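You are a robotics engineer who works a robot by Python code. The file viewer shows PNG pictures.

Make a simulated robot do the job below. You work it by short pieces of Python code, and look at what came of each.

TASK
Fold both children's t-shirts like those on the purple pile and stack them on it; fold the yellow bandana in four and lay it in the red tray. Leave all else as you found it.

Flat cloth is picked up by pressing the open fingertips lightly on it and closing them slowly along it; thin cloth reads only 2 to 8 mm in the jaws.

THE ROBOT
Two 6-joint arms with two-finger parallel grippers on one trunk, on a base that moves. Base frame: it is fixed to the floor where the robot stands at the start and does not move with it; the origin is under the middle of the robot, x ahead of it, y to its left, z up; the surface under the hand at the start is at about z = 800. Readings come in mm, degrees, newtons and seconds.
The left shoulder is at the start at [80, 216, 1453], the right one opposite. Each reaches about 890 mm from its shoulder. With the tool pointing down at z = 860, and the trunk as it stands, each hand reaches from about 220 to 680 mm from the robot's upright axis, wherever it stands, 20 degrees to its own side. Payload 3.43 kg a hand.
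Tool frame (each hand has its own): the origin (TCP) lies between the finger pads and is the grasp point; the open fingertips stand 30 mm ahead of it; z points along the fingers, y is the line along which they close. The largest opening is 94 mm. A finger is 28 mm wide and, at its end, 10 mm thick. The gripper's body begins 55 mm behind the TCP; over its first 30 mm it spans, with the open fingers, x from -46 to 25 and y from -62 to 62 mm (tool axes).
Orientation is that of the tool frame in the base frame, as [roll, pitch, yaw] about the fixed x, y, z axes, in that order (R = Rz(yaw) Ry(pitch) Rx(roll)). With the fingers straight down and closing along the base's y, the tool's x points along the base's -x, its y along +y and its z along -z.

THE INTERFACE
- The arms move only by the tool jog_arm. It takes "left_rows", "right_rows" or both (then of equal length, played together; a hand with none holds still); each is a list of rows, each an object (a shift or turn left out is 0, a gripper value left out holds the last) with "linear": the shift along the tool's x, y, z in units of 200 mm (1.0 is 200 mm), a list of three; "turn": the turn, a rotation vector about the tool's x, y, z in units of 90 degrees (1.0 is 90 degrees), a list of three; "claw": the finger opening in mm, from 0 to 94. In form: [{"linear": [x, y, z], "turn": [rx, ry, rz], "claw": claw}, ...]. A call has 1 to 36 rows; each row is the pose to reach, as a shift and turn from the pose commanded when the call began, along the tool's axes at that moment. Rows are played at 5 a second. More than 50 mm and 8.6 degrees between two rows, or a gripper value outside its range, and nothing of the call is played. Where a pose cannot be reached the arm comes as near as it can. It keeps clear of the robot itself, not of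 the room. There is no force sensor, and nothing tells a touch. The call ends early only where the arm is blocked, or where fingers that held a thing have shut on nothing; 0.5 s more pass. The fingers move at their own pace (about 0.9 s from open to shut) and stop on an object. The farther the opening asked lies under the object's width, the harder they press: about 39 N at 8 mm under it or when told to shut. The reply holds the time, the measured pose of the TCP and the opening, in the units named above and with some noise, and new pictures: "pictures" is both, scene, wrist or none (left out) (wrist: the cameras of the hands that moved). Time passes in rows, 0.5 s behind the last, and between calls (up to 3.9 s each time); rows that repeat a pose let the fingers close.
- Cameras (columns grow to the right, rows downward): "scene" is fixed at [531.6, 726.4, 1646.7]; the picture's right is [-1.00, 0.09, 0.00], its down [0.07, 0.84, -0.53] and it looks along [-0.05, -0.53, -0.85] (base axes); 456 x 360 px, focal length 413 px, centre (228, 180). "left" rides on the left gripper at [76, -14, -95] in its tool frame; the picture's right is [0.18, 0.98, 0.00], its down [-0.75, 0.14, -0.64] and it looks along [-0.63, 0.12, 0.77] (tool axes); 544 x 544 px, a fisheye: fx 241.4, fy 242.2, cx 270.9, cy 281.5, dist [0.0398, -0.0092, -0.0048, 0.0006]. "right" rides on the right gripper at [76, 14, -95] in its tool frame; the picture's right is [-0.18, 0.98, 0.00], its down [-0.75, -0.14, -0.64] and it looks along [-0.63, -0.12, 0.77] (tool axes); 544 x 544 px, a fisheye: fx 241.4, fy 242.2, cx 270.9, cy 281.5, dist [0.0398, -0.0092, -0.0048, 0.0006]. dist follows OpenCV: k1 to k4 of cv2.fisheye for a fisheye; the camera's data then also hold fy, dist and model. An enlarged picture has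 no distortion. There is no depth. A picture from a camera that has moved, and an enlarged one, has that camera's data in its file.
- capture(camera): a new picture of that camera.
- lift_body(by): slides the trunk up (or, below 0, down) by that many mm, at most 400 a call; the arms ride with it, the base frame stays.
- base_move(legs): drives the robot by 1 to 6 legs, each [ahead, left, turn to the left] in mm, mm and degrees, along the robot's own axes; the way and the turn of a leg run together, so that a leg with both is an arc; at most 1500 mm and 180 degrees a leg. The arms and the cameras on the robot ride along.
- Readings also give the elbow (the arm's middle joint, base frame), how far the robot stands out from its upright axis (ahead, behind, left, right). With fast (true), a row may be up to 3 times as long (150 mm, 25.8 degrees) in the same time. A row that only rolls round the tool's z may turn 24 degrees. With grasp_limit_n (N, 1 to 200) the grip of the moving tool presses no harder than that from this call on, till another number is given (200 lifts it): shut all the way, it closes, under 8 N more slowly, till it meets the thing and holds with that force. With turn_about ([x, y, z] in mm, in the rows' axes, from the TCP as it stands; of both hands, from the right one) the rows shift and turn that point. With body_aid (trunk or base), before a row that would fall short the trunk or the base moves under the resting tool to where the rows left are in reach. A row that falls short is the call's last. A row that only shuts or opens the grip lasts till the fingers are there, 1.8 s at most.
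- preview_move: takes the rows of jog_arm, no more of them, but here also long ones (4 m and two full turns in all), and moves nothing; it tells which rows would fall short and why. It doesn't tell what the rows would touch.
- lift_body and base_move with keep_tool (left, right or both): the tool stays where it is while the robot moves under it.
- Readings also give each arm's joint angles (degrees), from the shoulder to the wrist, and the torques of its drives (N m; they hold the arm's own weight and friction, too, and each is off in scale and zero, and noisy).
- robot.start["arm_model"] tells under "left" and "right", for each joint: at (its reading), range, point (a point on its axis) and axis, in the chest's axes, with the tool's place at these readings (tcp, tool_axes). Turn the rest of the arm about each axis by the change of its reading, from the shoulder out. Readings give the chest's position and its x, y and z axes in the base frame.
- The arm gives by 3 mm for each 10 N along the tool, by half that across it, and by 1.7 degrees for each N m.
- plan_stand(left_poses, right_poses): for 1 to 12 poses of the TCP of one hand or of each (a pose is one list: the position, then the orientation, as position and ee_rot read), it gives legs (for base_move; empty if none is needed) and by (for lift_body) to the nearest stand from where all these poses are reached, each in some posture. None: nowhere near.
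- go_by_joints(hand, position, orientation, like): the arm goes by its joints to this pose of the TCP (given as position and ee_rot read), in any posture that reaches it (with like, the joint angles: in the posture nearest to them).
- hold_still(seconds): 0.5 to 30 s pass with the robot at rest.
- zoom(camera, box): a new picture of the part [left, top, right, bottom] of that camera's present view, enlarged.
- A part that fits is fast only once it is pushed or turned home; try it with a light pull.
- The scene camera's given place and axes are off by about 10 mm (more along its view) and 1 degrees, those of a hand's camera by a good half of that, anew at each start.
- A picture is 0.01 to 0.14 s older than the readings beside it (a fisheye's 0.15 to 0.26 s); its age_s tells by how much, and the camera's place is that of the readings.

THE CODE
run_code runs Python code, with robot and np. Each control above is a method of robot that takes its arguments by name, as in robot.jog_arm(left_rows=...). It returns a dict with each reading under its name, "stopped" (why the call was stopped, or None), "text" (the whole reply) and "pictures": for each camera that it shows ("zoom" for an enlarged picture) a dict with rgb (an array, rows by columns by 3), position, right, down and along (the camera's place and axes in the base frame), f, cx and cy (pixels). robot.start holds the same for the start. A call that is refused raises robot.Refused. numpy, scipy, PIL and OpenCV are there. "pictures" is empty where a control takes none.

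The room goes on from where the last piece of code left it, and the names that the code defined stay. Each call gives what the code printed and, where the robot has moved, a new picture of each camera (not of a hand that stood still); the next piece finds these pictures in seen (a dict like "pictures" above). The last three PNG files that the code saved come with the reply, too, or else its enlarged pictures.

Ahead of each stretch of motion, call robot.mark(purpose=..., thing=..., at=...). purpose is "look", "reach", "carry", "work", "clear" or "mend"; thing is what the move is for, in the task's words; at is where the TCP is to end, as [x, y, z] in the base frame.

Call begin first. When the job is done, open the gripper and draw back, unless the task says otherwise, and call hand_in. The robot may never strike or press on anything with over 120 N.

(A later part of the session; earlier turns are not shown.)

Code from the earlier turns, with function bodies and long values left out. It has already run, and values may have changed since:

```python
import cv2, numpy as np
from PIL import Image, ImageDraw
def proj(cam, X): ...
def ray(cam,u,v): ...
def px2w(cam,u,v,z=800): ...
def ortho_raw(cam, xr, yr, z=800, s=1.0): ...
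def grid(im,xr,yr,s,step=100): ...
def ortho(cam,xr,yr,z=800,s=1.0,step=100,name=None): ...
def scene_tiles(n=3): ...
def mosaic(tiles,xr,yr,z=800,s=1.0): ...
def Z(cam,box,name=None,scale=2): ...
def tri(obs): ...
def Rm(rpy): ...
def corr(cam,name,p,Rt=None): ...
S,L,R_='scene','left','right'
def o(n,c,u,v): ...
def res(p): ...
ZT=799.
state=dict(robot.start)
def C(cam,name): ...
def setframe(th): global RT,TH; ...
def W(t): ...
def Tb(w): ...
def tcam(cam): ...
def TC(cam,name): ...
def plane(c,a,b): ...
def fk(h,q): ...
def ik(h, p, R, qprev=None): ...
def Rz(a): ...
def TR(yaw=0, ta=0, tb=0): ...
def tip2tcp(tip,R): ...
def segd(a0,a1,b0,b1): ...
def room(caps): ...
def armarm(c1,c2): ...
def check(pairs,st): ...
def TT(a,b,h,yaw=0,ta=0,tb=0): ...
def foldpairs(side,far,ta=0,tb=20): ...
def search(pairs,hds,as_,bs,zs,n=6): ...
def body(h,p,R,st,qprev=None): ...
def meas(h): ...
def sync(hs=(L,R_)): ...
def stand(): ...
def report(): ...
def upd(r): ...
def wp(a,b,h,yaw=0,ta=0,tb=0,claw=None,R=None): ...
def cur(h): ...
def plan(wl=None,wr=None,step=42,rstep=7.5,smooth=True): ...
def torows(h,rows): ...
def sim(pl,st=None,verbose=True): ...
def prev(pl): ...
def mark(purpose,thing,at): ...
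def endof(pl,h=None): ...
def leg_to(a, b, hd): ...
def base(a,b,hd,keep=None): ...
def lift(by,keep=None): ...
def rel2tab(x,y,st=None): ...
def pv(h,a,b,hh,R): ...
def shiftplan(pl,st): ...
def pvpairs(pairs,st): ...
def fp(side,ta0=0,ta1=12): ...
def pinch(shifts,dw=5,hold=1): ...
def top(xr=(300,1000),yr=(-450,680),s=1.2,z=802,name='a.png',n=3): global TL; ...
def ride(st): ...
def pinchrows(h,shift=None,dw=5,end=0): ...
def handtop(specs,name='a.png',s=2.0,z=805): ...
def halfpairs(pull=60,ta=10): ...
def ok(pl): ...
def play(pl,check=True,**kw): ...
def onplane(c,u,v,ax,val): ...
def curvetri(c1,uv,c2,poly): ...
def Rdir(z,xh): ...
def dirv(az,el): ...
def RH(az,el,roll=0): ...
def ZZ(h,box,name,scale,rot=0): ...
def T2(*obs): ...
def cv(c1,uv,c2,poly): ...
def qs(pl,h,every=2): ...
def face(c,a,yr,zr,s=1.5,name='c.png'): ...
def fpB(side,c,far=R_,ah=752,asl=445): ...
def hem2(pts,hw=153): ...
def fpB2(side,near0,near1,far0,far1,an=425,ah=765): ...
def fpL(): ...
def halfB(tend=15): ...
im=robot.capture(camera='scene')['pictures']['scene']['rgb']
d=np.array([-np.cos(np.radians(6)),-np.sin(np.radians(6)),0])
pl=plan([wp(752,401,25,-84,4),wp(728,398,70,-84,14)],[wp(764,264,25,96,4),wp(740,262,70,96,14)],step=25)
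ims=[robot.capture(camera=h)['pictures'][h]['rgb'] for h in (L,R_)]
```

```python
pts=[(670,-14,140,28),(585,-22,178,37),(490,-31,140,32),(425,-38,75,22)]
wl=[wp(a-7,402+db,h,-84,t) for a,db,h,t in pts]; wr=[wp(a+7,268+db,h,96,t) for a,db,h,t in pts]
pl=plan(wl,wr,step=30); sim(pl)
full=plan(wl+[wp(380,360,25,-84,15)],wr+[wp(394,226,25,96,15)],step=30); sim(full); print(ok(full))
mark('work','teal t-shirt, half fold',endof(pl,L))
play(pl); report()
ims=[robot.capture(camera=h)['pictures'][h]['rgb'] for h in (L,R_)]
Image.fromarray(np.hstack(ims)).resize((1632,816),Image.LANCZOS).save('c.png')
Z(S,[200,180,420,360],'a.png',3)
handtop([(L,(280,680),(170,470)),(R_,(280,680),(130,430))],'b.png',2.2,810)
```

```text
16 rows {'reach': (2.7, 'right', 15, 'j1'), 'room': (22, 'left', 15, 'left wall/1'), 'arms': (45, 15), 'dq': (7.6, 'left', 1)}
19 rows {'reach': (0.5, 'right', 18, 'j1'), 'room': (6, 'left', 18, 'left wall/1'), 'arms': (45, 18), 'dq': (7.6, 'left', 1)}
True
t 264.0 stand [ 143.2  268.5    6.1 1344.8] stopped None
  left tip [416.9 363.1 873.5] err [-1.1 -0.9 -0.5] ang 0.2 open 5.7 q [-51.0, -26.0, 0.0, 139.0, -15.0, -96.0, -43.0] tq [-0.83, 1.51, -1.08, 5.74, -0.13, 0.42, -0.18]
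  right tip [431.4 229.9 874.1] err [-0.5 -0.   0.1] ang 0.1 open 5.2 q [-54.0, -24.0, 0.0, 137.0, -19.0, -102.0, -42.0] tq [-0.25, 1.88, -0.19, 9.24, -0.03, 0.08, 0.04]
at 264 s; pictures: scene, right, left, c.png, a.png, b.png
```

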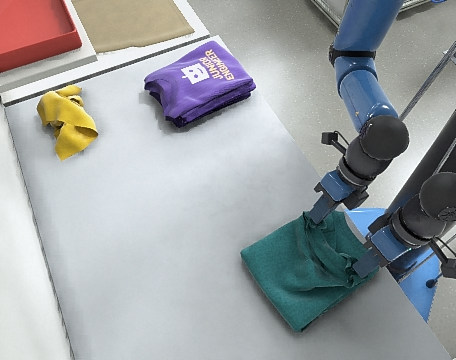

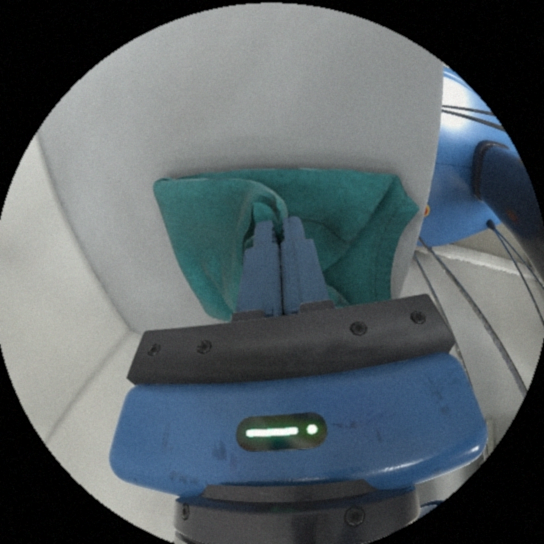

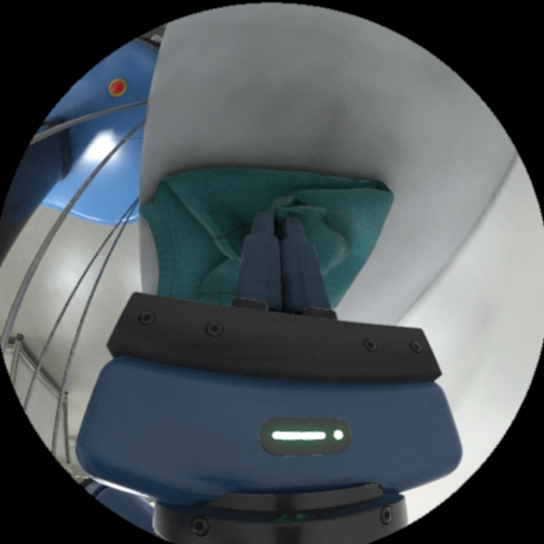

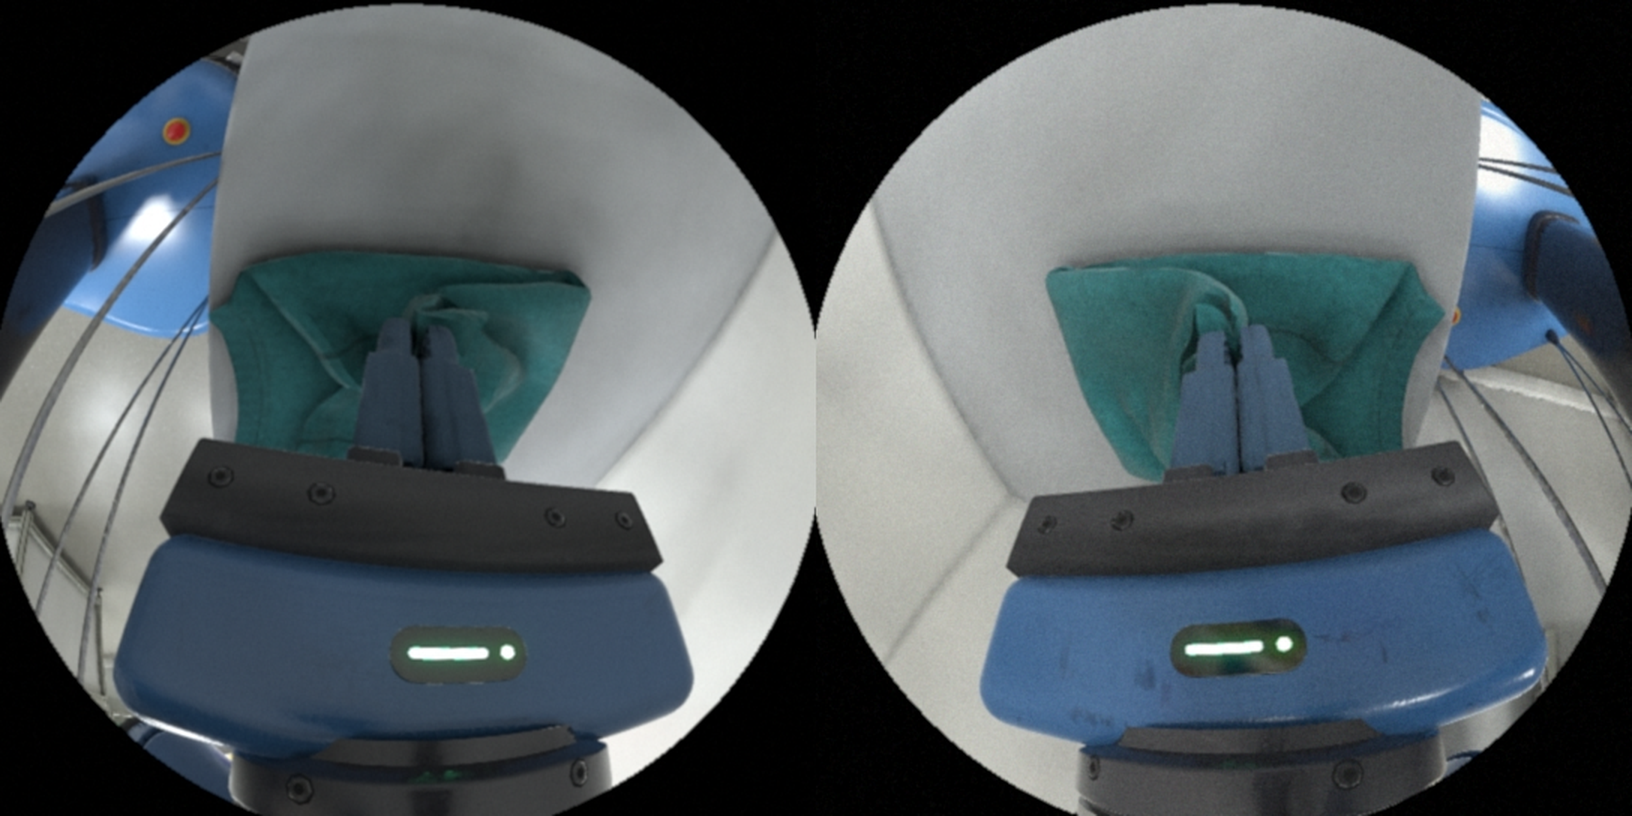

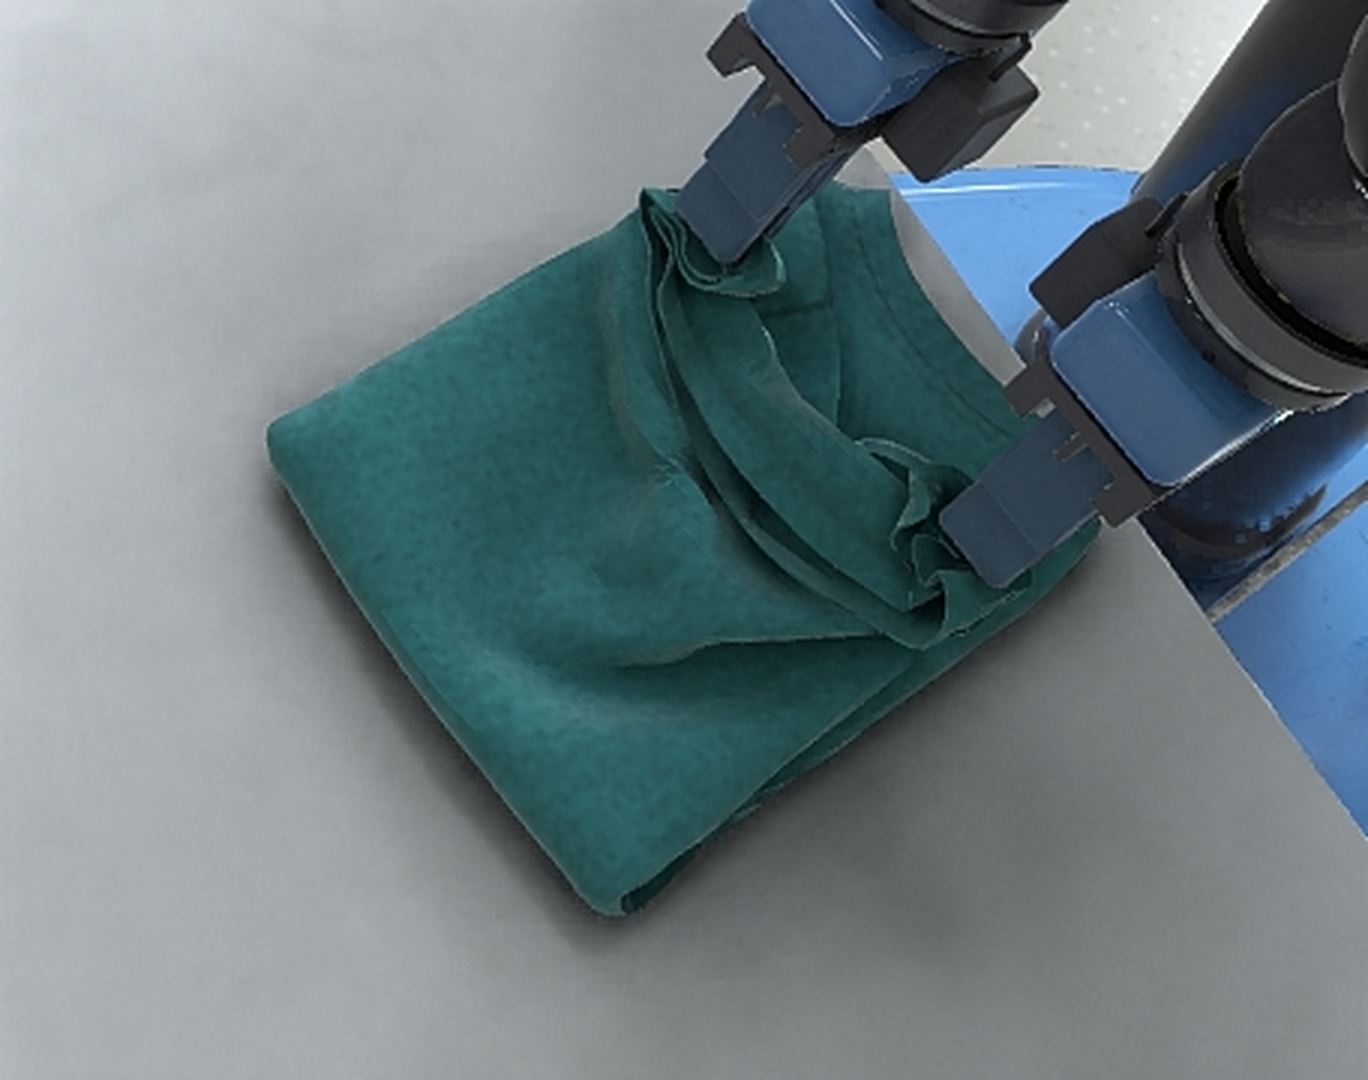

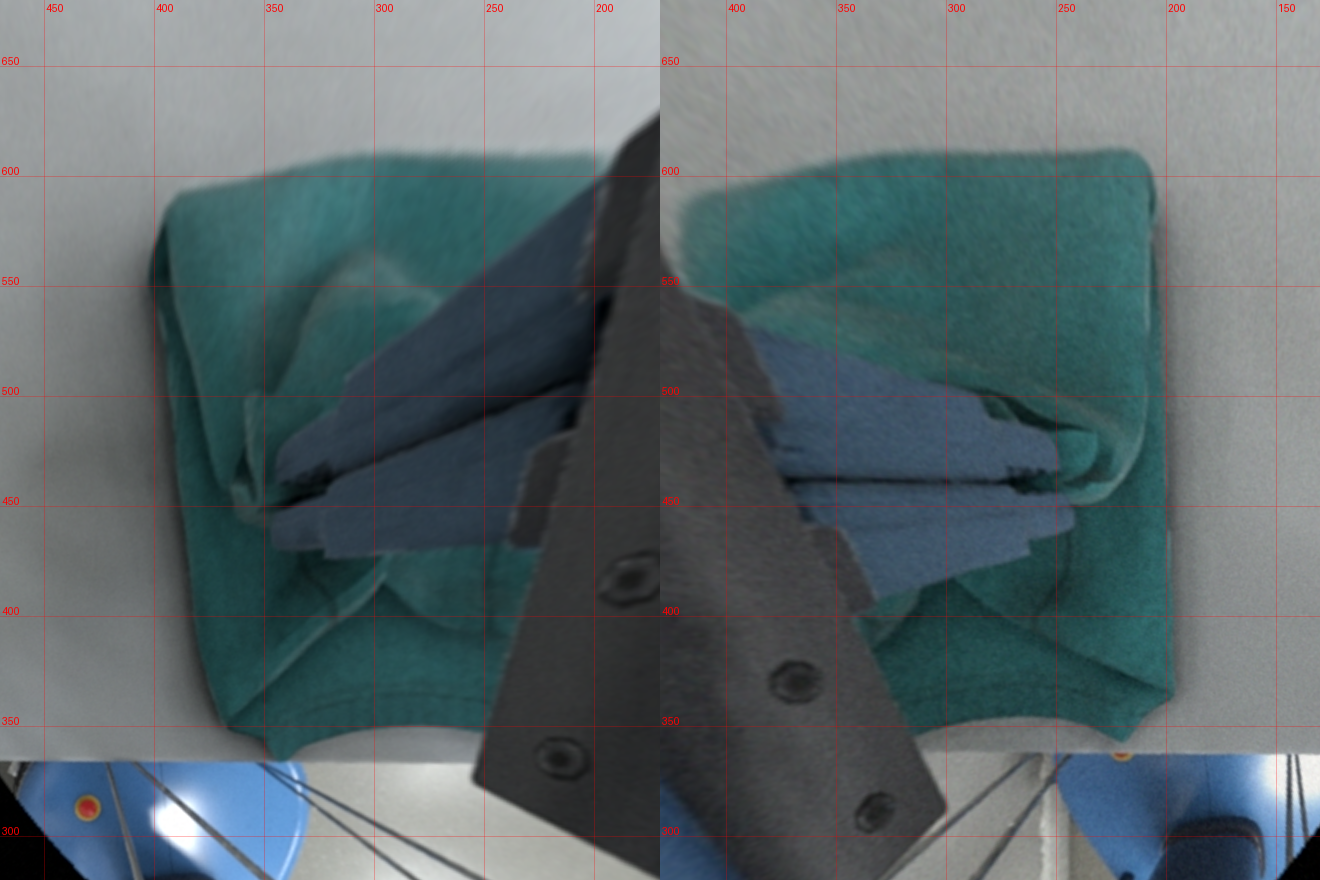

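```python
def endpairs(t=20):
    return [(TT(418,364,75,-84,22),TT(432,230,75,96,22)),(TT(372,360,22,-84,t),TT(386,224,22,96,t)),(TT(340,357,20,-84,t),TT(354,221,20,96,t)),(TT(350,357,60,-84,t),TT(364,221,60,96,t)),
            (TT(560,360,3,-84,0),TT(570,240,3,96,0))]
for t in (10,25,40):
  for st in [(143,268,6.1,1345),(143,268,6.1,1420),(143,268,6.1,1465),(70,262,6.1,1345),(70,262,6.1,1420),(70,262,6.1,1465),(20,255,6.1,1345)]:
    print(t,st,check(endpairs(t),st))
print(state['left_elbow'] if 'left_elbow' in state else [k for k in state])
```

```text
10 (143, 268, 6.1, 1345) (np.float64(-4.7), -12, 'left wall/1', 30)
10 (143, 268, 6.1, 1420) (np.float64(-4.7), -12, 'left wall/1', 30)
10 (143, 268, 6.1, 1465) (np.float64(-4.7), -5, 'left wall/1', 30)
10 (70, 262, 6.1, 1345) (np.float64(6.9), 56, 'left wall/1', 30)
10 (70, 262, 6.1, 1420) (np.float64(12.6), 53, 'left wall/1', 30)
10 (70, 262, 6.1, 1465) (np.float64(12.6), 57, 'left wall/1', 30)
10 (20, 255, 6.1, 1345) (np.float64(6.4), 94, 'left wall/1', 30)
25 (143, 268, 6.1, 1345) (np.float64(-24.5), -63, 'left wall/1', 30)
25 (143, 268, 6.1, 1420) (np.float64(-24.5), -56, 'left wall/1', 30)
25 (143, 268, 6.1, 1465) (np.float64(-24.5), -48, 'left wall/1', 30)
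25 (70, 262, 6.1, 1345) (np.float64(-1.3), 5, 'left wall/1', 30)
25 (70, 262, 6.1, 1420) (np.float64(-1.3), 8, 'left wall/1', 30)
25 (70, 262, 6.1, 1465) (np.float64(-1.3), 15, 'left wall/1', 30)
25 (20, 255, 6.1, 1345) (np.float64(9.7), 54, 'left wall/1', 30)
40 (143, 268, 6.1, 1345) (np.float64(-44.5), -77, 'left wall/1', 30)
40 (143, 268, 6.1, 1420) (np.float64(-44.5), -70, 'left wall/1', 30)
40 (143, 268, 6.1, 1465) (np.float64(-44.5), -60, 'left wall/1', 30)
40 (70, 262, 6.1, 1345) (np.float64(-17.3), -43, 'left wall/1', 30)
40 (70, 262, 6.1, 1420) (np.float64(-17.3), -31, 'left wall/1', 30)
40 (70, 262, 6.1, 1465) (np.float64(-17.3), -22, 'left wall/1', 30)
40 (20, 255, 6.1, 1345) (np.float64(-2.7), 9, 'left wall/1', 30)
[-105.0, 581.0, 1003.0]
at 264 s; pictures: none, as the robot has not moved
```

```python
mark('work','teal t-shirt, half fold',tip2tcp([372,360,ZT+24],TR(-84,12)))
r=base(66,260,6.1,keep='both'); print(r['stopped']); report()
pl=plan([wp(392,362,48,-84,16),wp(372,361,24,-84,12)],[wp(406,226,48,96,16),wp(386,223,24,96,12)],step=20); sim(pl)
play(pl); report()
ims=[robot.capture(camera=h)['pictures'][h]['rgb'] for h in (L,R_)]
Image.fromarray(np.hstack(ims)).resize((1632,816),Image.LANCZOS).save('c.png')
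Z(S,[200,180,420,360],'a.png',3)
handtop([(L,(280,680),(170,470)),(R_,(280,680),(130,430))],'b.png',2.2,812)
```

```text
None
t 266.4 stand [  66.7  260.4    6.1 1344.8] stopped None
  left tip [418.3 363.2 873.5] err [0. 0. 0.] ang 0.0 open 5.7 q [-36.0, -16.0, 0.0, 132.0, -11.0, -96.0, -57.0] tq [-2.02, 5.39, -0.92, 5.3, -0.13, 0.61, -0.16]
  right tip [432.4 230.3 874. ] err [0. 0. 0.] ang 0.0 open 5.2 q [-39.0, -14.0, 0.0, 130.0, -16.0, -100.0, -56.0] tq [-0.11, 4.49, -0.29, 8.5, 0.03, 0.37, 0.11]
4 rows {'reach': (14.4, 'right', 1, 'j6'), 'room': (76, 'left', 3, 'left wall/1'), 'arms': (45, 0), 'dq': (2.1, 'right', 1)}
t 267.5 stand [  65.9  260.3    6.1 1344.8] stopped None
  left tip [370.9 361.2 822.7] err [-1.2  0.3 -0.3] ang 0.2 open 5.7 q [-37.0, -19.0, 0.0, 127.0, -6.0, -98.0, -54.0] tq [-1.66, 3.85, -0.99, 5.47, -0.06, 0.21, -0.19]
  right tip [385.6 222.9 823.2] err [-0.5 -0.   0.2] ang 0.2 open 5.5 q [-39.0, -18.0, 0.0, 126.0, -9.0, -100.0, -53.0] tq [-0.56, 3.02, -0.04, 8.62, 0.12, -0.04, 0.19]
at 268 s; pictures: scene, right, left, c.png, a.png, b.png
```

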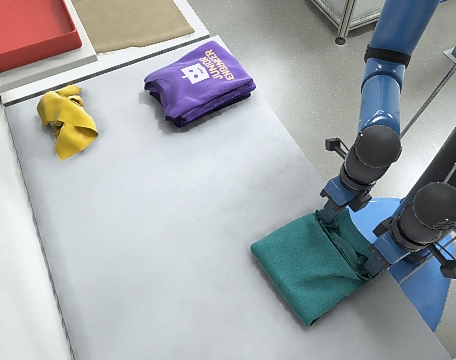

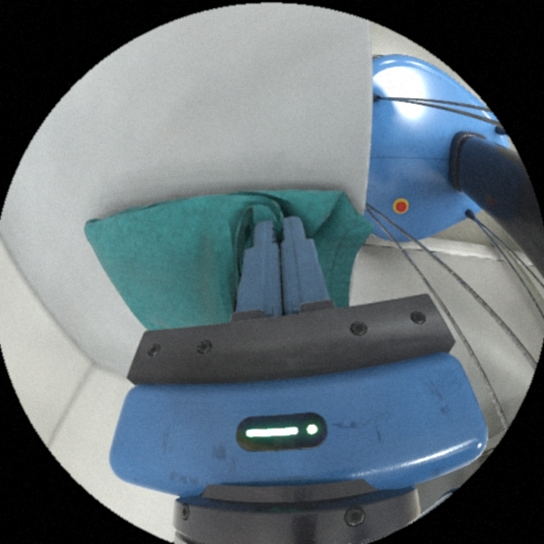

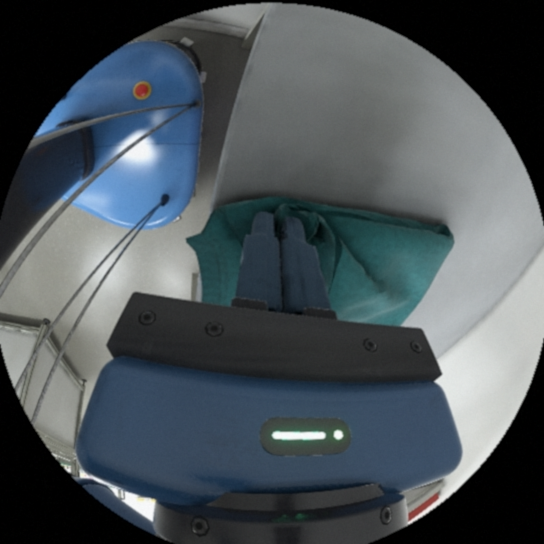

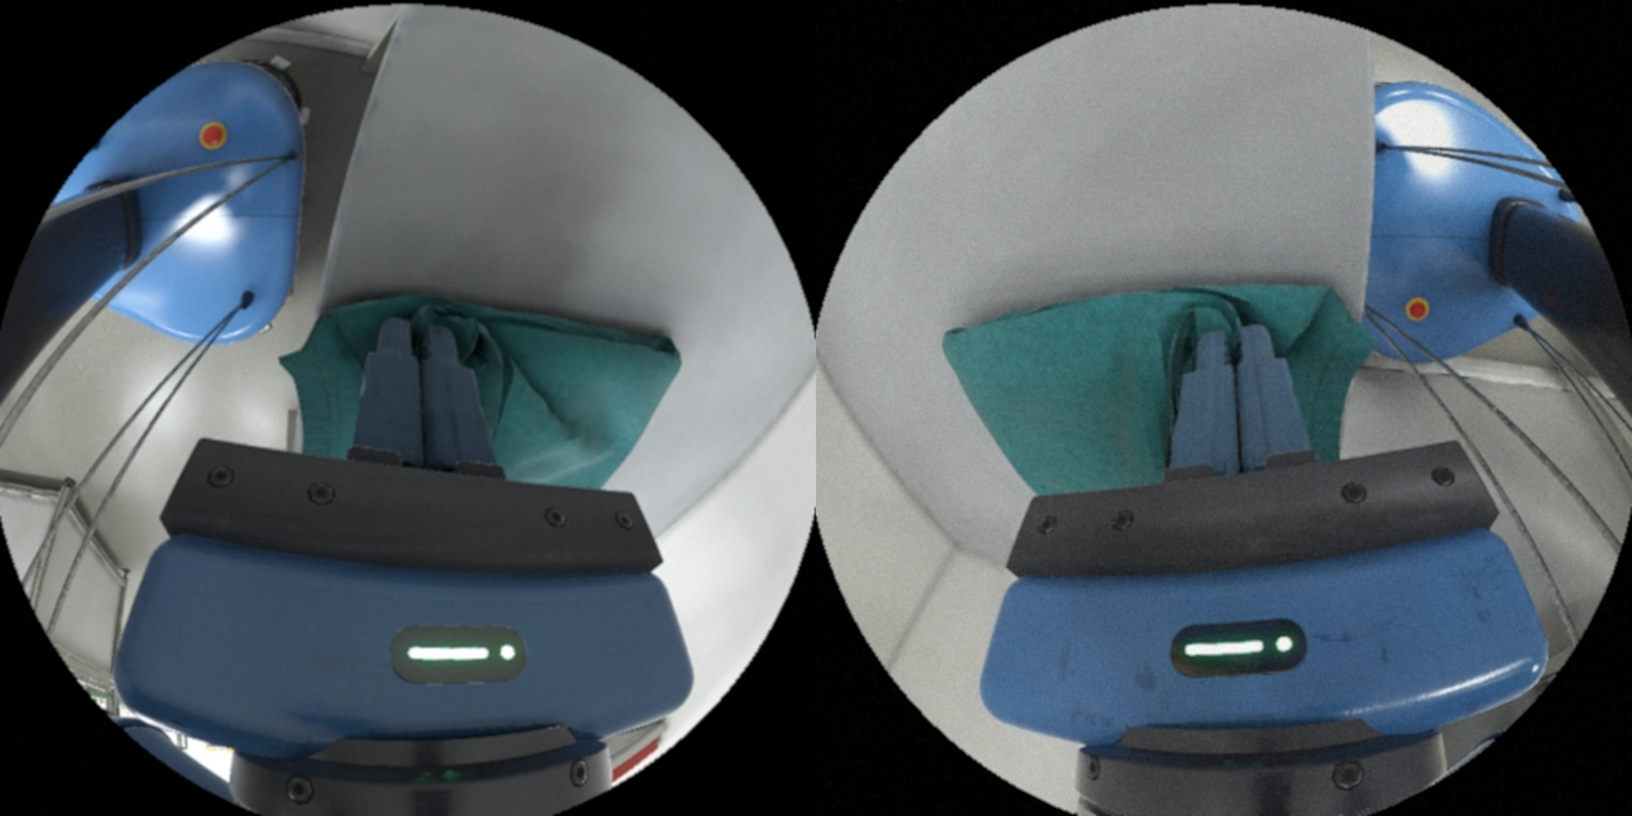

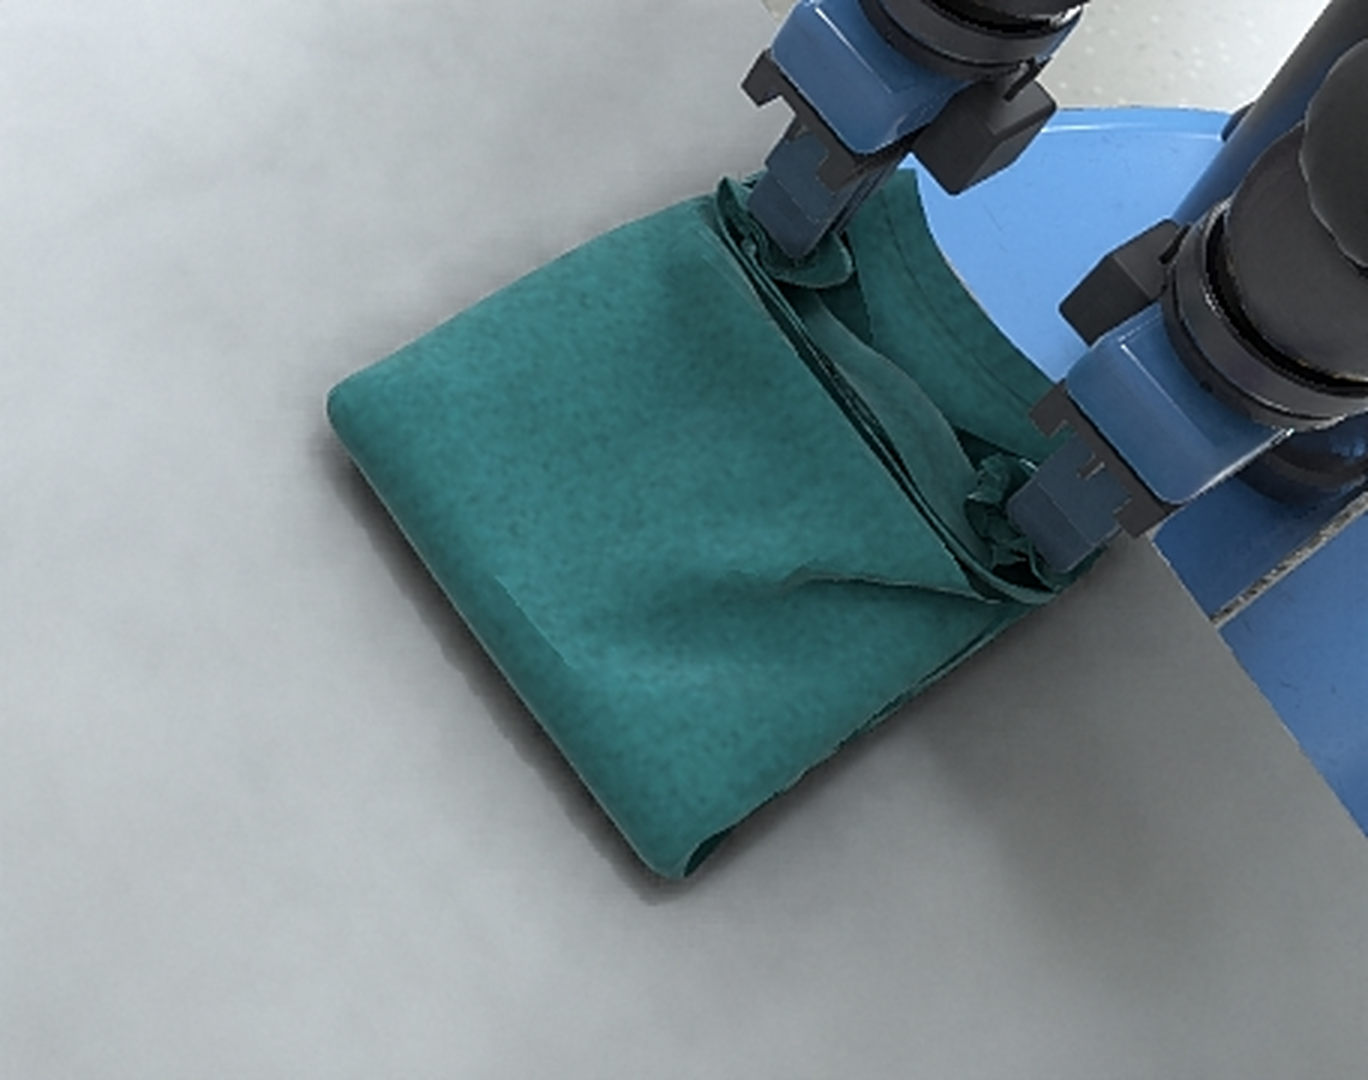

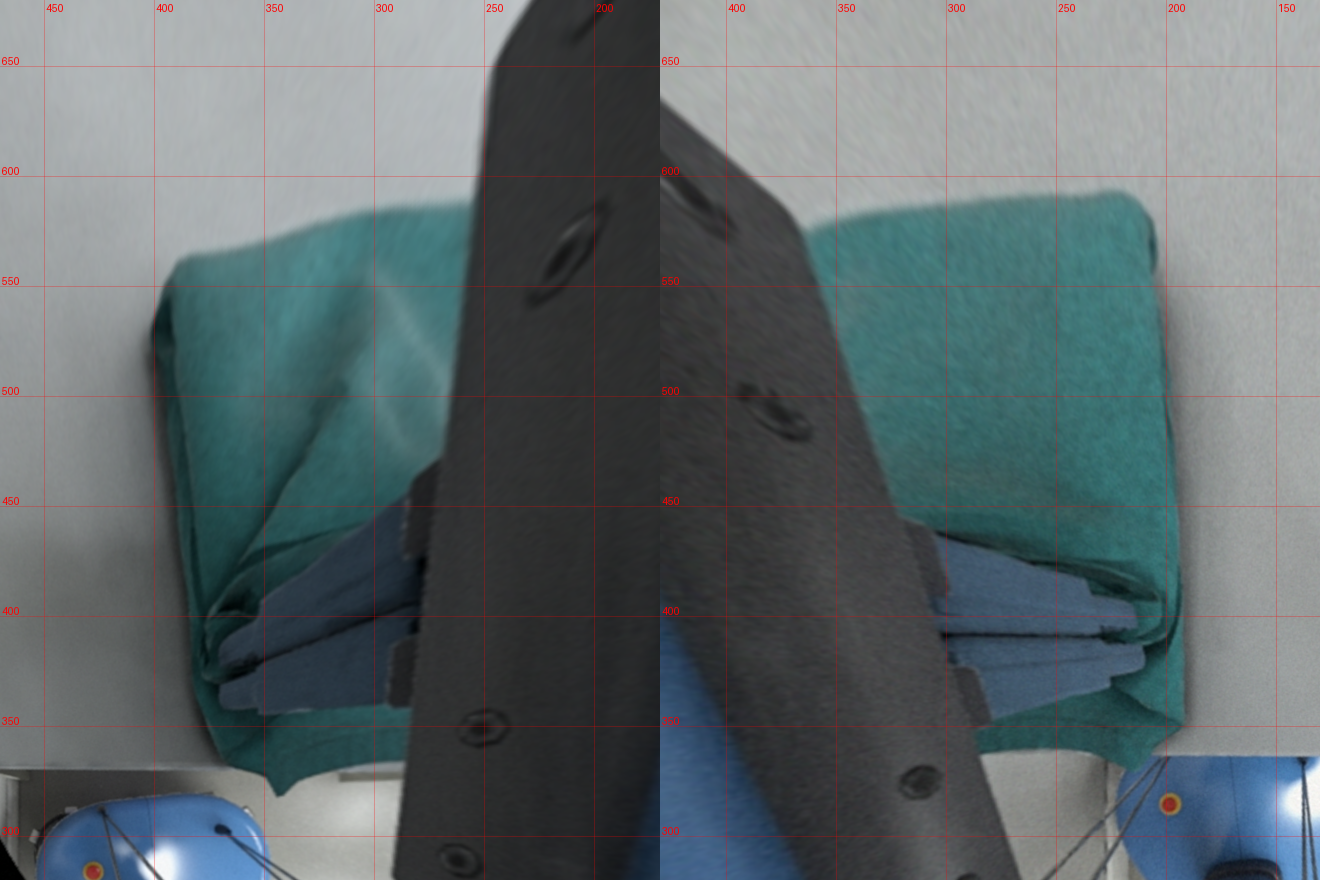

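```python
wl=[wp(365,360,25,-84,10,claw=18),wp(358,359,27,-84,8,claw=30),wp(338,357,42,-84,5,claw=34),wp(350,357,85,-84,16,claw=40)]
wr=[wp(379,222,25,96,10,claw=18),wp(372,221,27,96,8,claw=30),wp(352,219,42,96,5,claw=34),wp(364,220,85,96,16,claw=40)]
pl=plan(wl,wr,step=[4,4,12,25]); sim(pl)
mark('clear','teal t-shirt',endof(pl,L))
play(pl); report()
ims=[robot.capture(camera=h)['pictures'][h]['rgb'] for h in (L,R_)]
Image.fromarray(np.hstack(ims)).resize((1632,816),Image.LANCZOS).save('c.png')
Z(S,[200,180,420,360],'a.png',3)
handtop([(L,(280,680),(170,470)),(R_,(280,680),(130,430))],'b.png',2.2,812)
```

```text
9 rows {'reach': (6.2, 'right', 6, 'j6'), 'room': (61, 'left', 8, 'left wall/1'), 'arms': (48, 8), 'dq': (4.9, 'right', 8)}
t 270.0 stand [  66.   260.4    6.1 1344.8] stopped None
  left tip [349.1 357.6 884.4] err [-0.9  0.6  0.4] ang 0.1 open 39.7 q [-44.0, -21.0, 0.0, 139.0, -10.0, -105.0, -50.0] tq [-1.11, 3.45, -1.17, 4.91, -0.15, 0.57, -0.15]
  right tip [363.6 220.3 884.2] err [-0.3  0.4  0.3] ang 0.1 open 40.3 q [-46.0, -19.0, 0.0, 138.0, -13.0, -108.0, -49.0] tq [-0.19, 2.98, 0.01, 8.28, 0.04, 0.26, 0.19]
at 270 s; pictures: scene, right, left, c.png, a.png, b.png
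```

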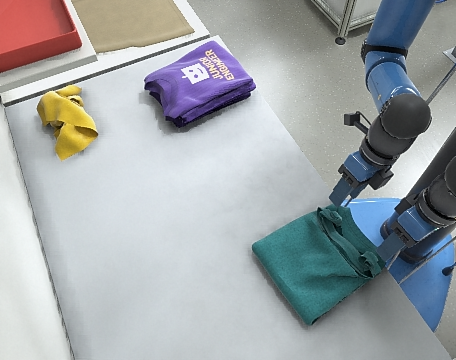

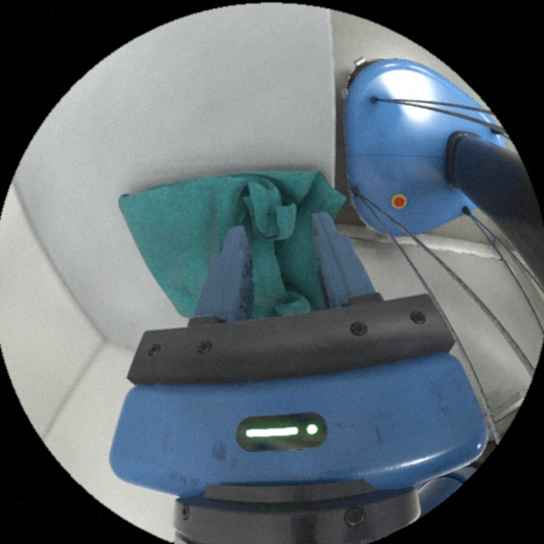

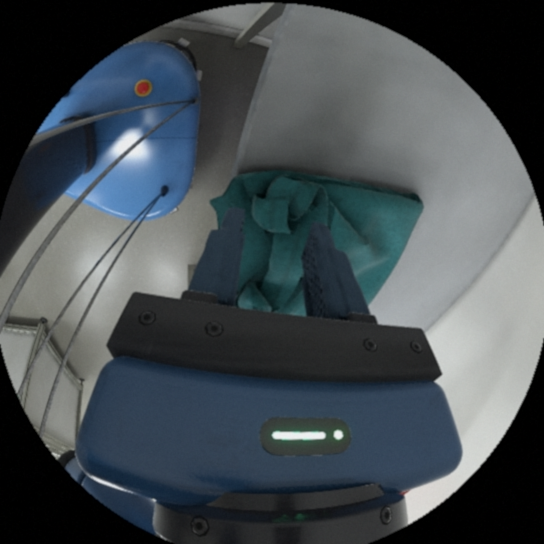

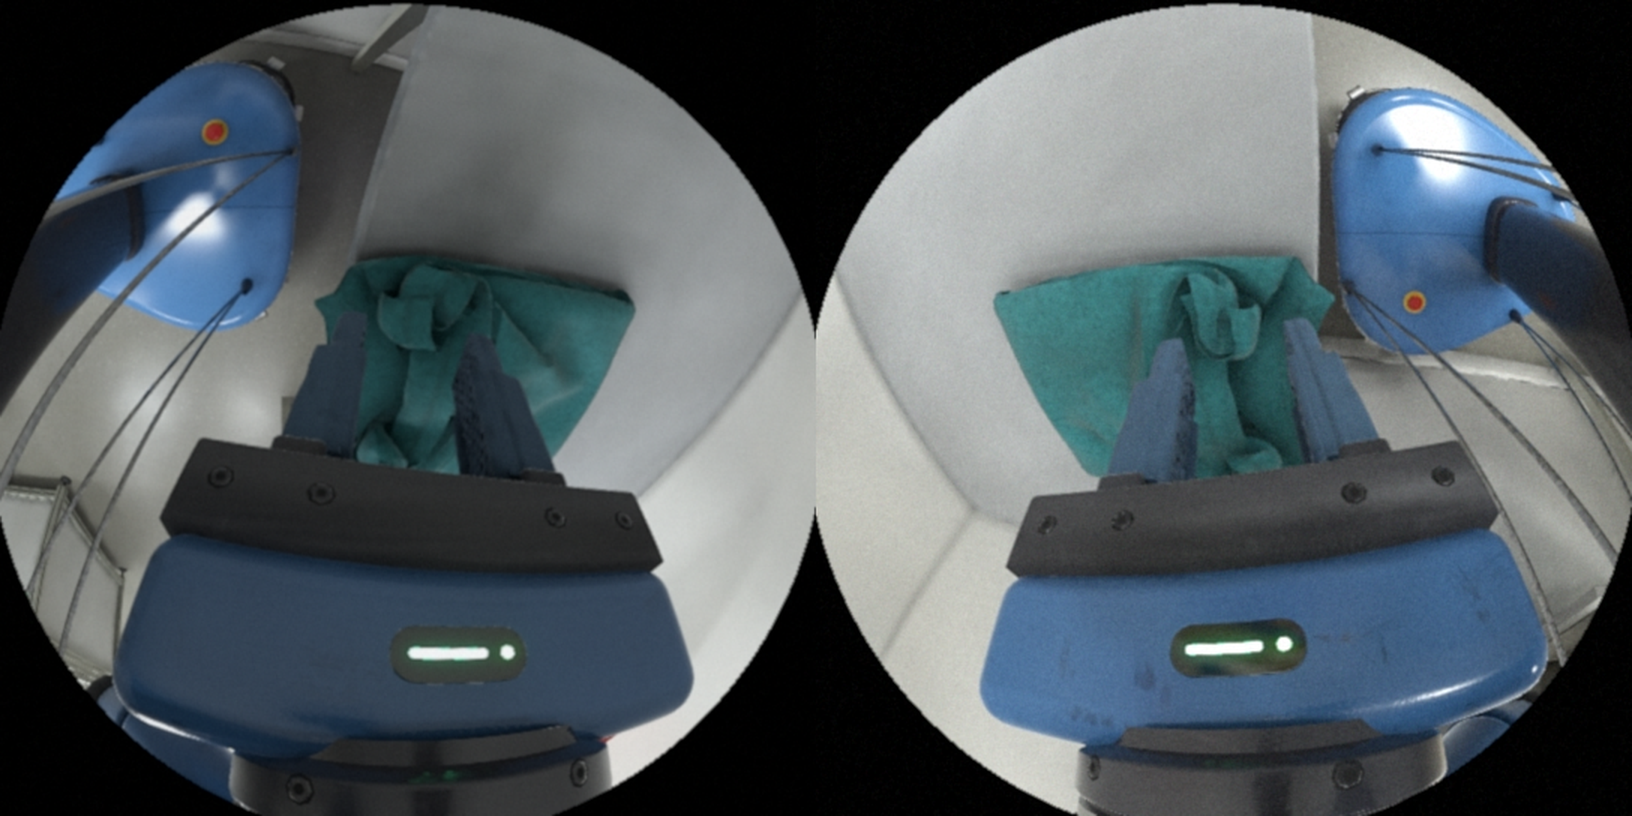

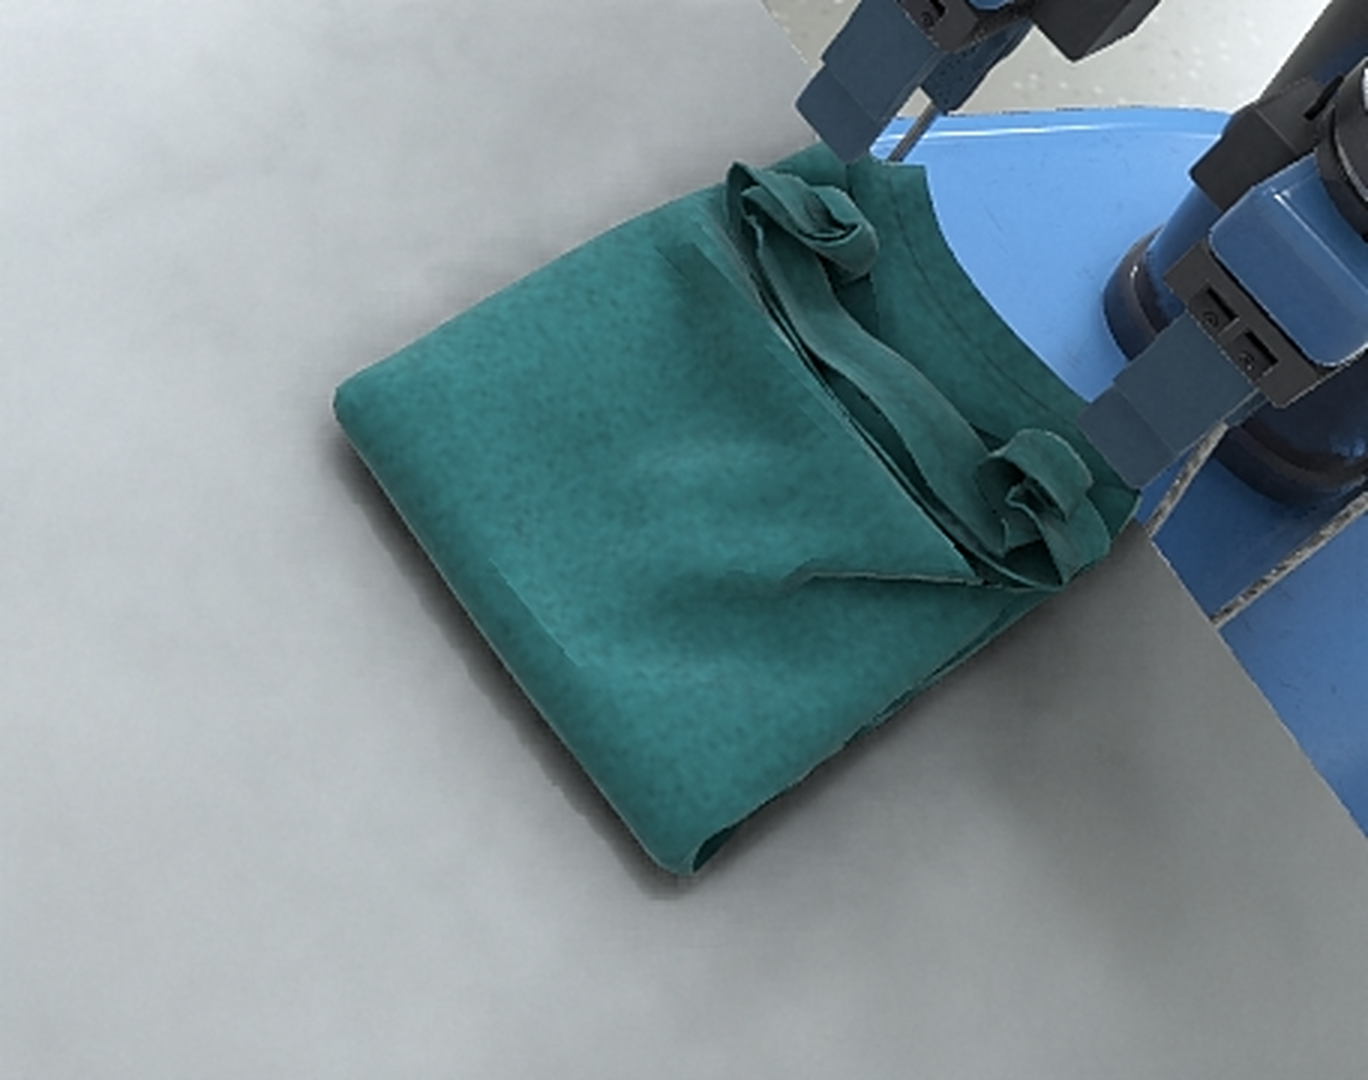

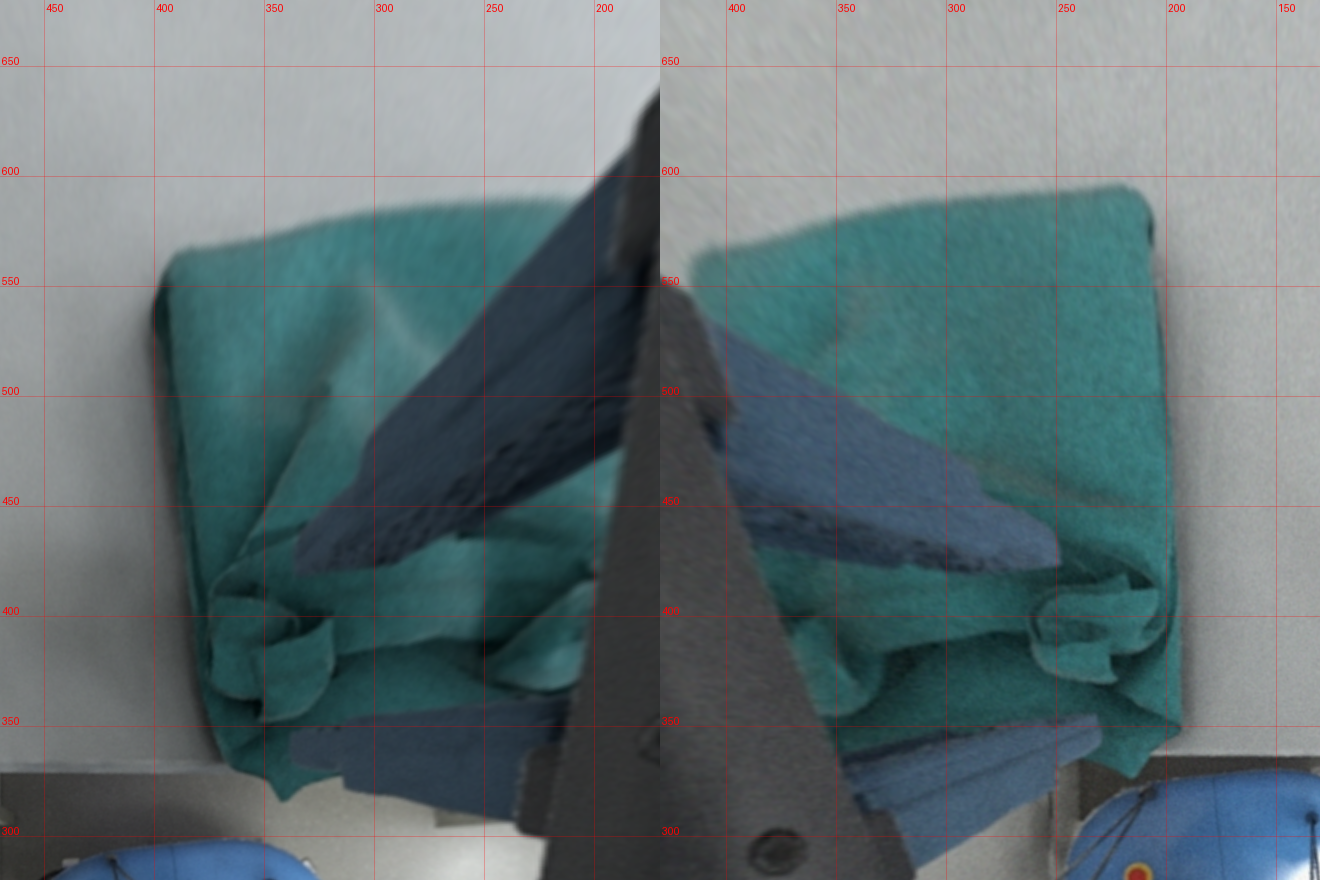

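```python
cS=ZZ(S,[300,195,400,290],'a.png',2.6)
cL=ZZ(L,[200,150,400,350],'b.png',2.0)
cR=ZZ(R_,[170,150,370,350],'c.png',2.0)
```

```text
at 270 s; pictures: a.png, b.png, c.png
```

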